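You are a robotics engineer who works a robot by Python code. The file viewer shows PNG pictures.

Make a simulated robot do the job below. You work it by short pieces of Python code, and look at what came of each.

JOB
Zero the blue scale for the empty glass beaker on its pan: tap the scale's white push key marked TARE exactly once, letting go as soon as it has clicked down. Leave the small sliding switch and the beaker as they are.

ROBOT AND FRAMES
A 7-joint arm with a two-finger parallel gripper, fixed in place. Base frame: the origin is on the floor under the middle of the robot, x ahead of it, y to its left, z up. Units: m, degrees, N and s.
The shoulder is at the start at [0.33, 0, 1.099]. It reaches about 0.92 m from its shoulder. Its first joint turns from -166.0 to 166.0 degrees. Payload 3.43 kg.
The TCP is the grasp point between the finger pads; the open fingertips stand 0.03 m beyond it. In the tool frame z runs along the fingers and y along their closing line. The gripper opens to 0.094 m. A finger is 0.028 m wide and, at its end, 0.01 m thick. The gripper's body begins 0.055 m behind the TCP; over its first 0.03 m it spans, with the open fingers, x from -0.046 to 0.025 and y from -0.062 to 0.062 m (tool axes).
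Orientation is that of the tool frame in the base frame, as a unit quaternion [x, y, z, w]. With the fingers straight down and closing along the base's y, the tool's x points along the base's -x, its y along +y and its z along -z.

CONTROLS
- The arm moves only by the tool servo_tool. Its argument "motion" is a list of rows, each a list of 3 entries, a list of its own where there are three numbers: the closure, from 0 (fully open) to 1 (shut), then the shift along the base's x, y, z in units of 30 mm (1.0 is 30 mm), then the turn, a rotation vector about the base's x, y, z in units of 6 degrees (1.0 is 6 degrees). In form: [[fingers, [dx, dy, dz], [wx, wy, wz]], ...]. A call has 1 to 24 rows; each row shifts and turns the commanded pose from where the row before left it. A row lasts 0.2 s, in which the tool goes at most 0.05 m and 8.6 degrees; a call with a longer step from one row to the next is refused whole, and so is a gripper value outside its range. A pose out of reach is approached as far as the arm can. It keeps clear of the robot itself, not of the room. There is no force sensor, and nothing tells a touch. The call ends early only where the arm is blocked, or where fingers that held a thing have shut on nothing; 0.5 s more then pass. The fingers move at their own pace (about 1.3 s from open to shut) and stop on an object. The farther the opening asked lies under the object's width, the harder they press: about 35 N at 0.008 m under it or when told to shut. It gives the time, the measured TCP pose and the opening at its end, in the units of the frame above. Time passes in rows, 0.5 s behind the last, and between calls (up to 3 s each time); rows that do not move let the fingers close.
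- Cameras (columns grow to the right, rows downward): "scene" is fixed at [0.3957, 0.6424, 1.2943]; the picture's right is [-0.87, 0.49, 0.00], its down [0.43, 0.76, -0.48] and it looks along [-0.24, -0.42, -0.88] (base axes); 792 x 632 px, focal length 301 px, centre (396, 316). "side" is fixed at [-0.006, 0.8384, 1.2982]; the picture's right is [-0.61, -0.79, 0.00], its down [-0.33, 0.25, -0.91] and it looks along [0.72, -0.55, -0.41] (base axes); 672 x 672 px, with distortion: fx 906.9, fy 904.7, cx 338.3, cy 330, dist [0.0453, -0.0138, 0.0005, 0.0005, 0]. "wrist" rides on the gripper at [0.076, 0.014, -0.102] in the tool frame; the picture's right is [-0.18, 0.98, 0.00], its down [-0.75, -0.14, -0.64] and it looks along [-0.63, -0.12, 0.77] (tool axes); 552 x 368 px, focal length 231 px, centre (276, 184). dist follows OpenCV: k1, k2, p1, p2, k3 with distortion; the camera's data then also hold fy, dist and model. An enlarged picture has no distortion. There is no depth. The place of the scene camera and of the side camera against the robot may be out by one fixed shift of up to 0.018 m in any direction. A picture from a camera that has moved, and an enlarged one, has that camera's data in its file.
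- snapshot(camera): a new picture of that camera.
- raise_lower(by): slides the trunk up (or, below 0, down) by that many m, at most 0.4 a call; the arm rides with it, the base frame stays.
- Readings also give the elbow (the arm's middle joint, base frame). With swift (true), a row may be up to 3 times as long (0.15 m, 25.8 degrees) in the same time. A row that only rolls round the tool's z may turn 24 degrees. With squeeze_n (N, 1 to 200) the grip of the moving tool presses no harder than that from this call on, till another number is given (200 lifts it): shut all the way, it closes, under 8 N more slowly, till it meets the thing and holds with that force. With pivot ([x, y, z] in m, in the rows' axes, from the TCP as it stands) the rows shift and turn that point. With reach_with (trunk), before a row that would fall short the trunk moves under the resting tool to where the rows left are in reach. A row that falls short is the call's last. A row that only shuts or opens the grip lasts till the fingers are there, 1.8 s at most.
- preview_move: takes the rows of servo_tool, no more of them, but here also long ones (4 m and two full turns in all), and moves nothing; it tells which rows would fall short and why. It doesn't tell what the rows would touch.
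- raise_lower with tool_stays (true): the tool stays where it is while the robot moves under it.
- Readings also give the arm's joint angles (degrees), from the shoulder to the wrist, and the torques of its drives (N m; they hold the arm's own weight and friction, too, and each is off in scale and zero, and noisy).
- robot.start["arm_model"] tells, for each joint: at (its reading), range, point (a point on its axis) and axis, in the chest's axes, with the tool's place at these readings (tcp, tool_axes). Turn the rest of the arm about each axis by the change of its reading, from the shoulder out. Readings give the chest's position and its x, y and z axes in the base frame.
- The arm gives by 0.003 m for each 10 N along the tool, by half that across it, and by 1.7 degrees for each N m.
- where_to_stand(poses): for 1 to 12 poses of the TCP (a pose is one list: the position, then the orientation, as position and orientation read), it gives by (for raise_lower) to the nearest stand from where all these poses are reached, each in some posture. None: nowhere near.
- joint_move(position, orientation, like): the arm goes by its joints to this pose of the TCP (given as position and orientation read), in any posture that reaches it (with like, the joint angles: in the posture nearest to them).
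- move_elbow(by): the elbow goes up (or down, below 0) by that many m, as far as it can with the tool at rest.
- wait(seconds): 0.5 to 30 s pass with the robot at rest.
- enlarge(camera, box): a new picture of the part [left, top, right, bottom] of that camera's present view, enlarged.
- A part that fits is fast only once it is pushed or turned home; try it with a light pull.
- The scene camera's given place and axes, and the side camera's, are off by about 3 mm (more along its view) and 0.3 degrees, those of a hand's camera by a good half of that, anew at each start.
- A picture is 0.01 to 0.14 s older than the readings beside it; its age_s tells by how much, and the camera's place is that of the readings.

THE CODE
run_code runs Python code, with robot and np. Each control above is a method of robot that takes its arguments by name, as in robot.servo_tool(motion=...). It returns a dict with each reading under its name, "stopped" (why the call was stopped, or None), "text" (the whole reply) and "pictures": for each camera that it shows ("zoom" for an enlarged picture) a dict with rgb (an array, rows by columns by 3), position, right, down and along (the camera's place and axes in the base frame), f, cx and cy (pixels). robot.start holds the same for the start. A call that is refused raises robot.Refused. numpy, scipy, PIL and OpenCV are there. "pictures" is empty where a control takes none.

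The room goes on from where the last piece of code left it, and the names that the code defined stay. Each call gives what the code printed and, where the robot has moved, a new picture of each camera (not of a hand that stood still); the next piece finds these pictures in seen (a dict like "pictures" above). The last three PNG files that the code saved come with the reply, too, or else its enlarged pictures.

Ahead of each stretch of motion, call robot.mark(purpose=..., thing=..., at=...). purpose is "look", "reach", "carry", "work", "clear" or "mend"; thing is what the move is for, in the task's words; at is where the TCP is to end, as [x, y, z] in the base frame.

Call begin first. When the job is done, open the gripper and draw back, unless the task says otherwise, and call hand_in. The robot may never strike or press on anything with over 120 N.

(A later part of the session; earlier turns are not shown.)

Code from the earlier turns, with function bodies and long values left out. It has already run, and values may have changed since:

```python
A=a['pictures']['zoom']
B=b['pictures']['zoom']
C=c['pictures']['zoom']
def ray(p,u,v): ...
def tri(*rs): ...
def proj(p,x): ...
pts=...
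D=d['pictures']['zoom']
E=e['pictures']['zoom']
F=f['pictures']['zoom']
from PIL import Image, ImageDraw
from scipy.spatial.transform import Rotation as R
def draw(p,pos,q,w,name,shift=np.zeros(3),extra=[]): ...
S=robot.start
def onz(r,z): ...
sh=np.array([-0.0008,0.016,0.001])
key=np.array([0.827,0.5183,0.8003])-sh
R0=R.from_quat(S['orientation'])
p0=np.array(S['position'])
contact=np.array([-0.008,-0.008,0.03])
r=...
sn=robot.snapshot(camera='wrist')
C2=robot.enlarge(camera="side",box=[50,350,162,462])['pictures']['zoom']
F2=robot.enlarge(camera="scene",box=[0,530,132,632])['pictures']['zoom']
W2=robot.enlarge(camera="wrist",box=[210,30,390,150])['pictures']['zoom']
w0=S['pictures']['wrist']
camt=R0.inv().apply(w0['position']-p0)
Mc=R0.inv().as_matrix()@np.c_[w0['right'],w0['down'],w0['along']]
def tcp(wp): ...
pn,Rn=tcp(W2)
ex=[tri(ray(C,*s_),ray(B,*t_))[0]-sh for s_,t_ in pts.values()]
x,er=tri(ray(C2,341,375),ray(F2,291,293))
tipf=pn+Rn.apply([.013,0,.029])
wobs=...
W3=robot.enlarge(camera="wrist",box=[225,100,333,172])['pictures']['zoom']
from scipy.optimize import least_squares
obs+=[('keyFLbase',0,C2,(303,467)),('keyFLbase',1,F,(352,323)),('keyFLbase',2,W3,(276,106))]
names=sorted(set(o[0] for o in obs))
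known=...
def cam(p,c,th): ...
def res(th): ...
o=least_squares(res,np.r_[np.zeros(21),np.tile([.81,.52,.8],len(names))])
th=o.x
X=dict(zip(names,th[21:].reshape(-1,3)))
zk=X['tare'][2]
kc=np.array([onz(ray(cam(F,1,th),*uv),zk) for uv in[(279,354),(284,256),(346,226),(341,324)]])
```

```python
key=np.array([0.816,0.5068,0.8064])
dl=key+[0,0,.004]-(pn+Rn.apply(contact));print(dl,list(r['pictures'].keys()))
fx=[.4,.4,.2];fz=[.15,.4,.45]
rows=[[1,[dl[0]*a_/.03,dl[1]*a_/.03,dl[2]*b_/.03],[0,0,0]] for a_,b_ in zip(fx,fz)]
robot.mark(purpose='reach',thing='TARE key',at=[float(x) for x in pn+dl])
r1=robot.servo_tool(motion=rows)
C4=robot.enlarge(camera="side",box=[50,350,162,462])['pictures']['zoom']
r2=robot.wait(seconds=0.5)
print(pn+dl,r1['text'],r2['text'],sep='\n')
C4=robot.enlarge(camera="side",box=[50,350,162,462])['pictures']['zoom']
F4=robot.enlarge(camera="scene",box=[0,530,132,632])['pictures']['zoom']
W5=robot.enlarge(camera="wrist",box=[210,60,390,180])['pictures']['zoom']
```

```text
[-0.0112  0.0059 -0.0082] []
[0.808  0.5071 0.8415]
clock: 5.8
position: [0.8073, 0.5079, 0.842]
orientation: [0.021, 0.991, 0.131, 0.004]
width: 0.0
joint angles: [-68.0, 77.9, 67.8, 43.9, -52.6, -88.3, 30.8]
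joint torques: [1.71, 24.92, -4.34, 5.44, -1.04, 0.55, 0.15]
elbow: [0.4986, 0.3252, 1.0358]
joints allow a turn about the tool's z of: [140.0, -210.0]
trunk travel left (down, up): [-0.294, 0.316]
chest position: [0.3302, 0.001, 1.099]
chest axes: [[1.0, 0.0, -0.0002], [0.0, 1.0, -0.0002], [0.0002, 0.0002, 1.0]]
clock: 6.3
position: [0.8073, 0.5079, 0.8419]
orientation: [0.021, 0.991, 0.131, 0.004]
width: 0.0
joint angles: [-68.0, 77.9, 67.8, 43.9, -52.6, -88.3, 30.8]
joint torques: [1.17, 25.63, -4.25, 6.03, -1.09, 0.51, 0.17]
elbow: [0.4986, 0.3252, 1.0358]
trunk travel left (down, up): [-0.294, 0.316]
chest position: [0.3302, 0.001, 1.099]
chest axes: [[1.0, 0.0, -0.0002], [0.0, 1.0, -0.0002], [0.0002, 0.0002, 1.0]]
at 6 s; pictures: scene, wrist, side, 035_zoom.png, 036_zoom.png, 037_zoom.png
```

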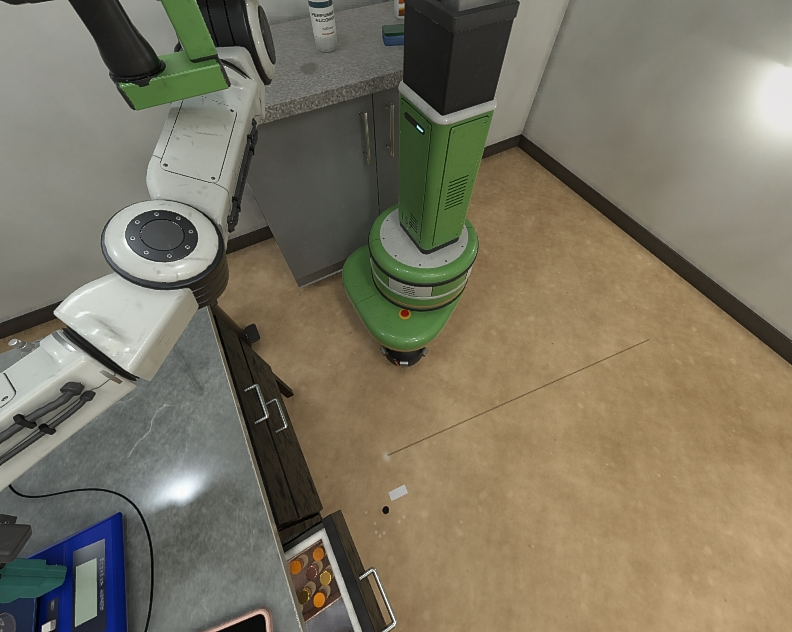

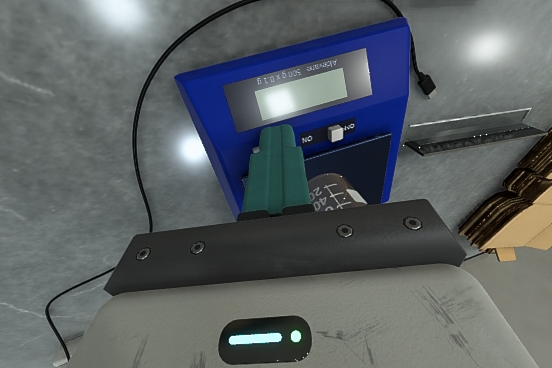

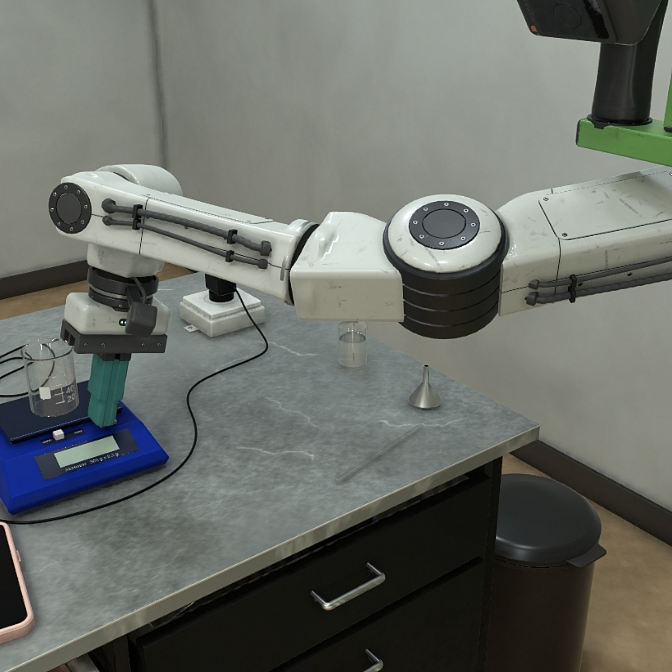

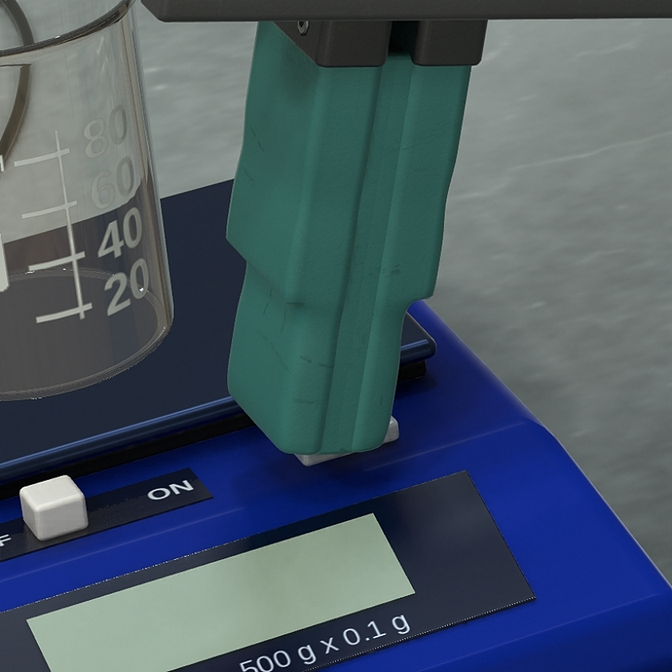

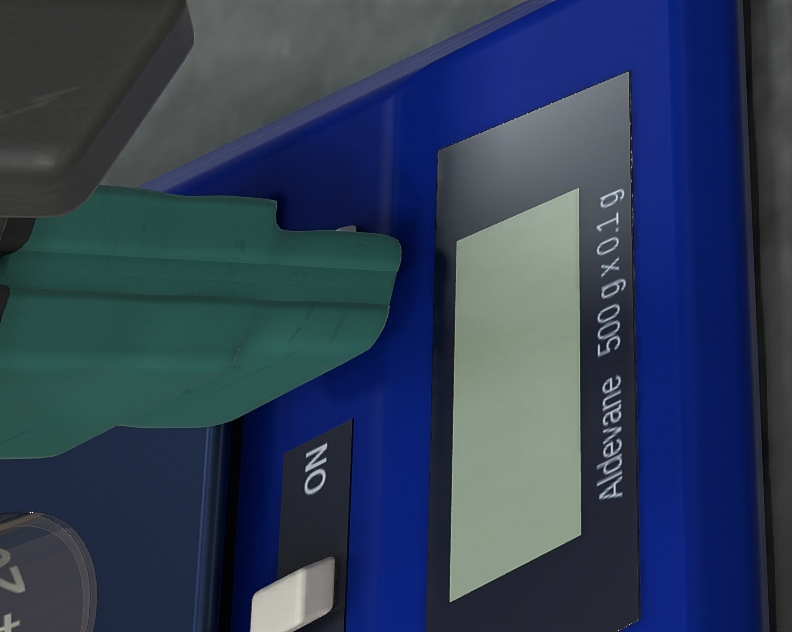

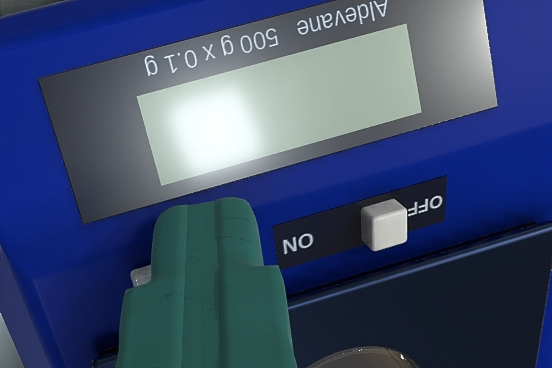

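```python
print(camt)
camt=np.array([0.076,0.014,-0.102])
pn,Rn=tcp(W2);p5,R5=tcp(W5);p00,_=tcp(w0);print(p00,pn,p5)
tl=[.013,0,.029]
known=[(0,C2,(341,375),pn+Rn.apply(tl),3),(1,F2,(291,293),pn+Rn.apply(tl),3),(2,W3,(259,134),pn+Rn.apply(tl),4),
(0,C4,(336,453),p5+R5.apply(tl),3),(1,F4,(393,288),p5+R5.apply(tl),3)]
for (s_,t_),tp in ((((456,337),(141,268)),[-.0135,-.047,.0293]),(((73,548),(368,556)),[-.013,.056,.029])):
    Xx=p00+R0.apply(tp);known+=[(0,D,s_,Xx,8),(1,E,t_,Xx,6)]
for k,uv in {'lcdTR':(161,186),'lcdBR':(136,96),'lcdBL':(406,24),'lcdTL':(422,113),'panelTR':(83,224),'panelBR':(38,77),'swplateBR':(273,226)}.items(): obs.append((k,2,W5,uv))
o=least_squares(res,th);th=o.x;print(o.cost,th[:21])
X=dict(zip(names,th[21:].reshape(-1,3)))
for k in names:print(k,X[k])
kc=np.array([onz(ray(cam(F,1,th),*uv),X['tare'][2]) for uv in[(279,354),(284,256),(346,226),(341,324)]]);print(kc,kc.mean(0))
print('contact',p5+R5.apply(contact),'far edge',p5+R5.apply([-.014,-.008,.03]),p5+R5.apply([-.014,.01,.03]))
bk=onz(ray(cam(A,0,th),205,283),X['pancorner'][2]+.0005);print('beaker top',bk+[0,0,.07])
print('body corners',p5+R5.apply([-.046,.062,-.055]),p5+R5.apply([-.046,.02,-.055]))
print('tip tri',tri(ray(cam(C4,0,th),336,453),ray(cam(F4,1,th),393,288),ray(cam(W5,2,th),201,203)),p5+R5.apply(tl))
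```

```text
[ 0.0782  0.0147 -0.1028]
[0.2318 0.4944 1.0353] [0.817  0.5017 0.8506] [0.807  0.5067 0.8422]
47.3777923917607 [-0.0021 -0.015  -0.0036  0.0006 -0.0013  0.0005 -0.0037 -0.0022  0.002
 -0.0007  0.0007 -0.0007 -0.0046  0.0016  0.0039 -0.0012 -0.0019  0.0016
 -0.0028 -0.0011  0.0009]
keyFLbase [0.8102 0.5159 0.8039]
keyFRbase [0.8093 0.4982 0.804 ]
lcdBL [0.7802 0.5726 0.7921]
lcdBR [0.7768 0.511  0.7924]
lcdTL [0.7976 0.5719 0.7995]
lcdTR [0.7942 0.5101 0.7998]
pancorner [0.8253 0.483  0.811 ]
panelBR [0.7683 0.4928 0.7886]
panelTR [0.7963 0.4914 0.8009]
slider [0.8175 0.5575 0.8105]
swplateBR [0.8109 0.5323 0.8028]
tare [0.8145 0.5067 0.808 ]
[[0.8197 0.5149 0.808 ]
 [0.8189 0.4975 0.808 ]
 [0.8076 0.4982 0.808 ]
 [0.8086 0.5157 0.808 ]] [0.8137 0.5066 0.808 ]
contact [0.815  0.5064 0.8111] far edge [0.821  0.5062 0.8111] [0.8217 0.5235 0.8158]
beaker top [0.8717 0.5403 0.8815]
body corners [0.8549 0.5502 0.9114] [0.8532 0.5097 0.9005]
tip tri (array([0.7947, 0.5153, 0.8135]), [0.0002, 0.0003, 0.0004]) [0.7943 0.5148 0.8142]
at 6 s; pictures: none, as the robot has not moved
```

```python
robot.mark(purpose='work',thing='TARE key',at=[float(x) for x in p5+[-.001,0,-.009]])
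r3=robot.servo_tool(motion=[[1,[-.001/.03,0,-.004/.03],[0,0,0]],[1,[0,0,-.003/.03],[0,0,0]],[1,[0,0,-.002/.03],[0,0,0]]])
try:
    C6=robot.enlarge(camera="side",box=[50,350,162,462])['pictures']['zoom']
    W6=robot.enlarge(camera="wrist",box=[225,105,333,177])['pictures']['zoom']
finally:
    robot.mark(purpose='clear',thing='TARE key',at=[float(x) for x in p5+[-.001,0,.016]])
    r4=robot.servo_tool(motion=[[1,[0,0,.012/.03],[0,0,0]],[1,[0,0,.013/.03],[0,0,0]]])
print(r3['text'],r4['text'],tcp(W6)[0],sep='\n')
C7=robot.enlarge(camera="side",box=[50,350,162,462])['pictures']['zoom']
```

```text
clock: 7.1
position: [0.8067, 0.508, 0.8345]
orientation: [0.022, 0.991, 0.132, 0.004]
width: 0.0
joint angles: [-68.2, 77.3, 67.8, 44.1, -52.3, -87.7, 30.8]
joint torques: [0.35, 23.02, -3.52, 4.78, -0.7, 0.47, 0.14]
elbow: [0.4981, 0.3273, 1.0322]
joints allow a turn about the tool's z of: [140.0, -210.0]
trunk travel left (down, up): [-0.294, 0.316]
chest position: [0.3301, 0.0008, 1.0991]
chest axes: [[1.0, -0.0002, -0.0001], [0.0002, 1.0, -0.0001], [0.0001, 0.0001, 1.0]]
clock: 7.8
position: [0.8063, 0.5097, 0.8576]
orientation: [0.022, 0.991, 0.131, 0.004]
width: 0.0
joint angles: [-68.3, 78.9, 66.9, 44.7, -52.6, -89.9, 30.9]
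joint torques: [1.35, 25.49, -4.57, 5.76, -1.14, 0.4, 0.17]
elbow: [0.4979, 0.3309, 1.0426]
joints allow a turn about the tool's z of: [80.0, -210.0]
trunk travel left (down, up): [-0.294, 0.316]
chest position: [0.3301, 0.001, 1.099]
chest axes: [[1.0, 0.0001, -0.0001], [-0.0001, 1.0, -0.0002], [0.0001, 0.0002, 1.0]]
[0.8052 0.5077 0.8349]
at 8 s; pictures: scene, wrist, side, 040_zoom.png, 041_zoom.png, 043_zoom.png
```

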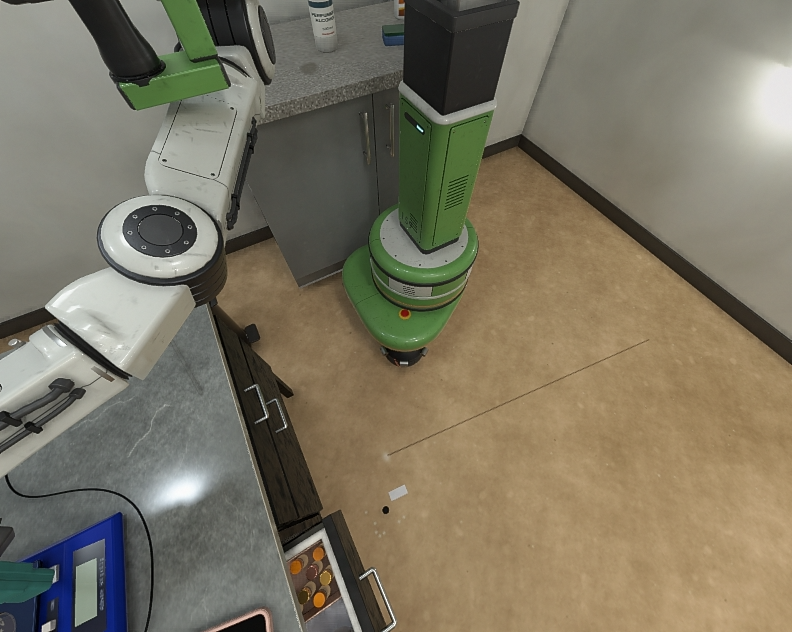

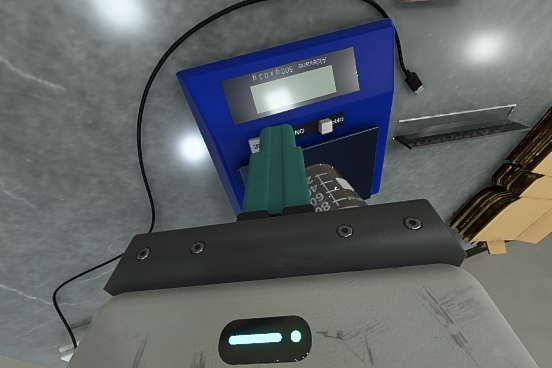

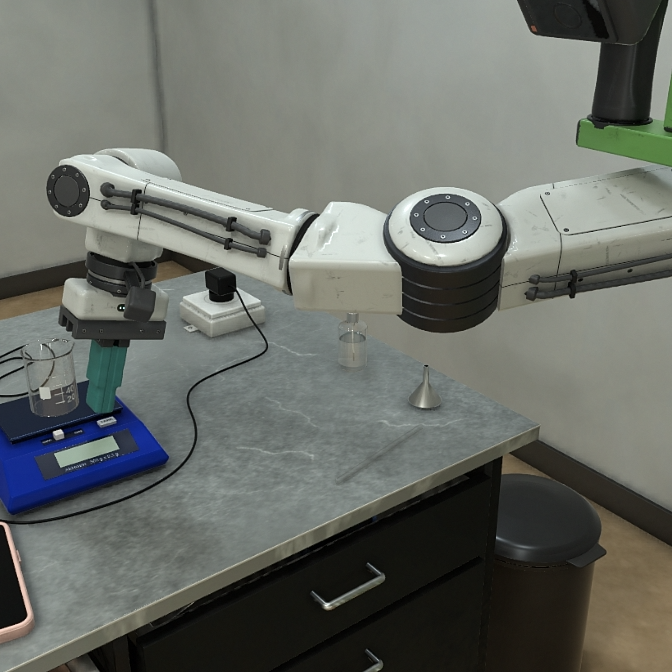

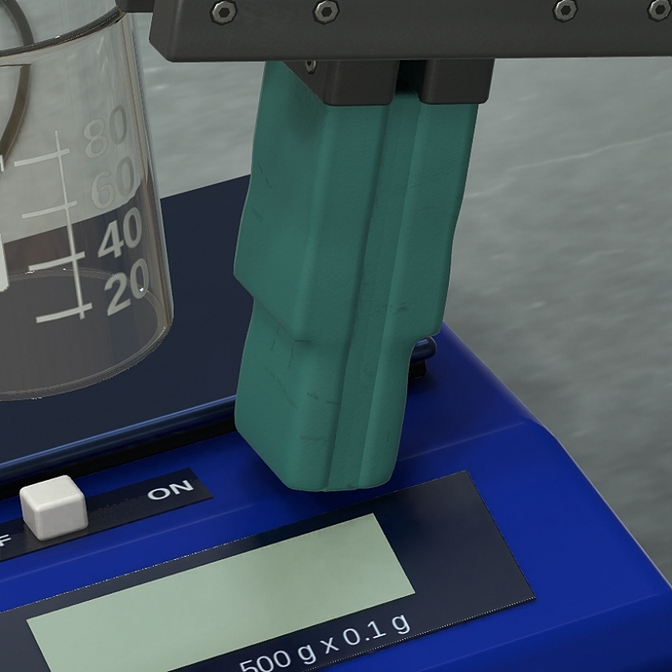

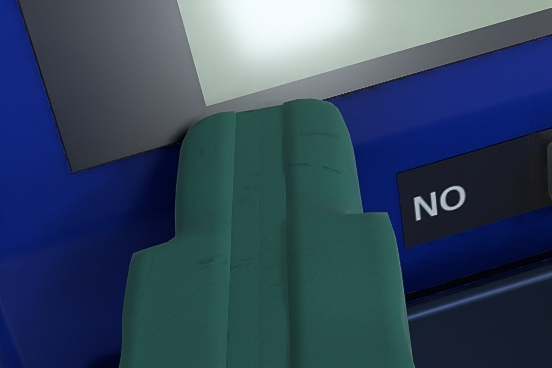

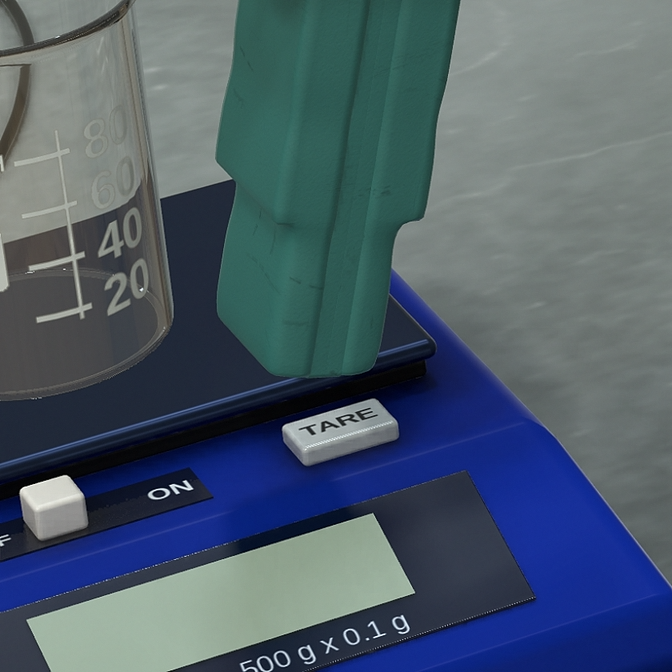

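```python
tb=tri(ray(cam(C6,0,th),341,491),ray(cam(W6,2,th),259,108));print('tip at bottom',tb,'lowest',tb[0][2]-.007*np.sin(np.radians(15)),'key top',X['tare'][2],'deck',X['swplateBR'][2])
st=np.array([[-.008,0,.018],[-.02,-.004,.028],[-.03,-.008,.028],[-.034,-.01,.022],[-.03,-.01,.016],[-.02,-.006,.009],[-.008,-.002,.004]])
cl=[1,.8,.6,.4,.2,0,0]
rows=[[c_,list(s_/.03),[0,0,0]] for c_,s_ in zip(cl,st)]
pv=robot.preview_move(motion=rows)['text'];print(pv)
if 'every row' in pv:
    robot.mark(purpose='clear',thing='TARE key',at=[float(x) for x in np.array(r4['position'])+st.sum(0)])
    r5=robot.servo_tool(motion=rows);print(r5['text'])
A2=robot.enlarge(camera="side",box=[0,330,180,510])['pictures']['zoom']
Image.fromarray(np.hstack([A['rgb'],A2['rgb']])).save('cmp.png')
```

```text
tip at bottom (array([0.7924, 0.5161, 0.8073]), [0.0001, 0.0001]) lowest 0.8055003488838223 key top 0.8080378073790271 deck 0.80284752586756
every row is in reach
clock: 9.5
position: [0.6543, 0.4689, 0.9823]
orientation: [0.023, 0.991, 0.132, 0.004]
width: 0.0936
joint angles: [-94.3, 87.0, 70.0, 83.5, -69.4, -104.9, 19.4]
joint torques: [1.5, 20.79, -7.0, 3.25, -1.11, 0.39, 0.19]
elbow: [0.3392, 0.3745, 1.092]
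joints allow a turn about the tool's z of: [0.0, -190.0]
trunk travel left (down, up): [-0.294, 0.316]
chest position: [0.3295, 0.0005, 1.098]
chest axes: [[1.0, 0.0, -0.0001], [0.0, 1.0, -0.0002], [0.0001, 0.0002, 1.0]]
at 9 s; pictures: scene, wrist, side, cmp.png
```

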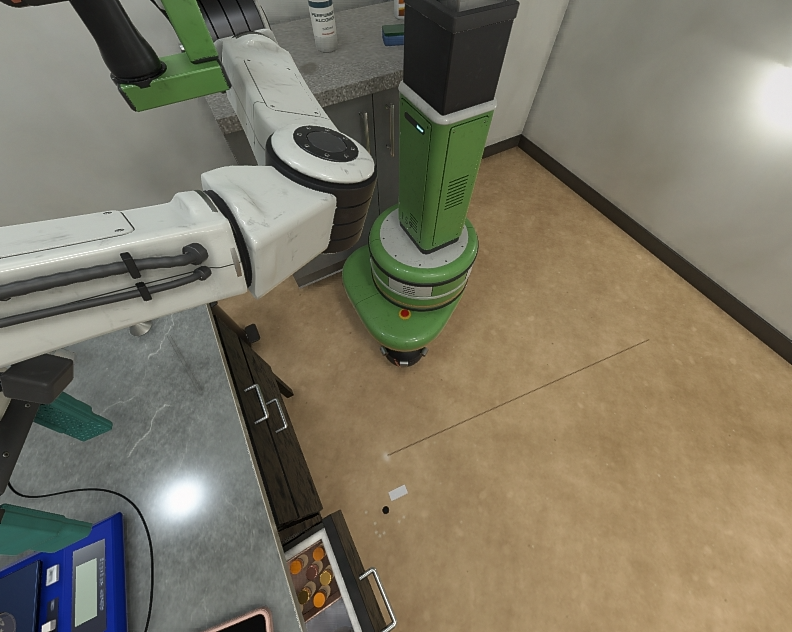

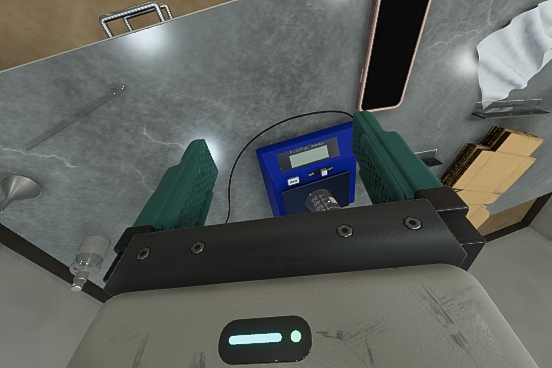

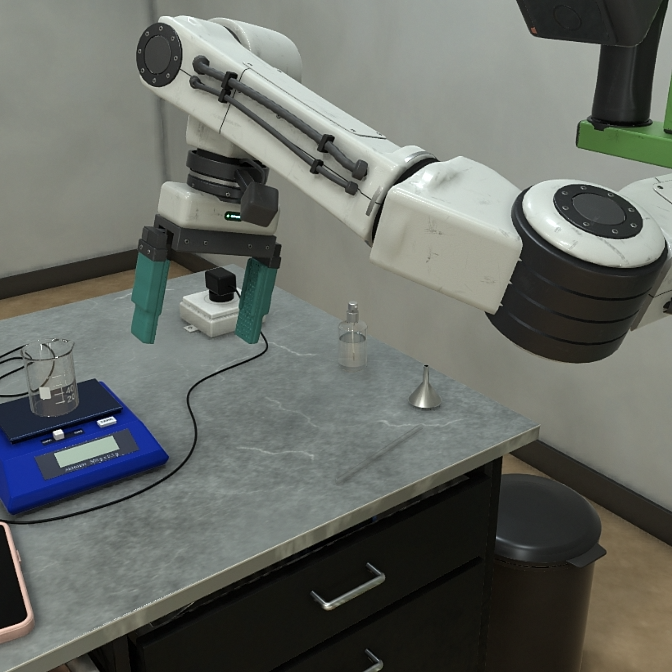

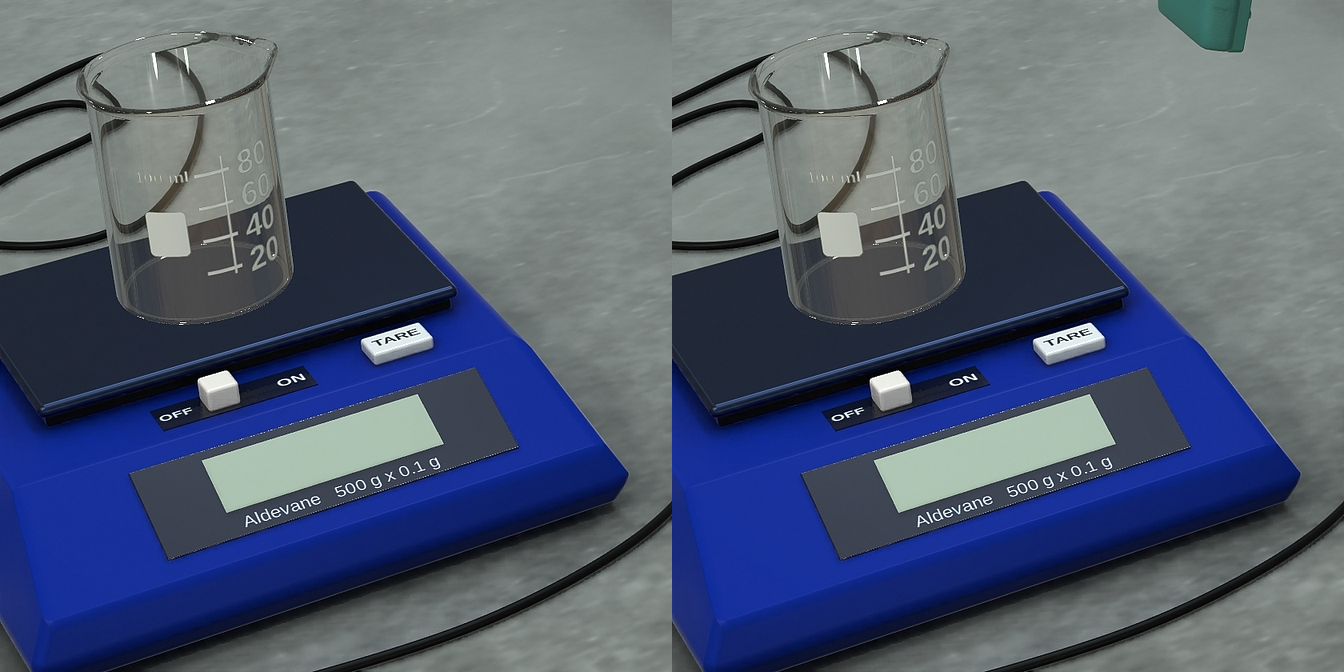

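Request:
hand_in()

```text
Handed in.
```

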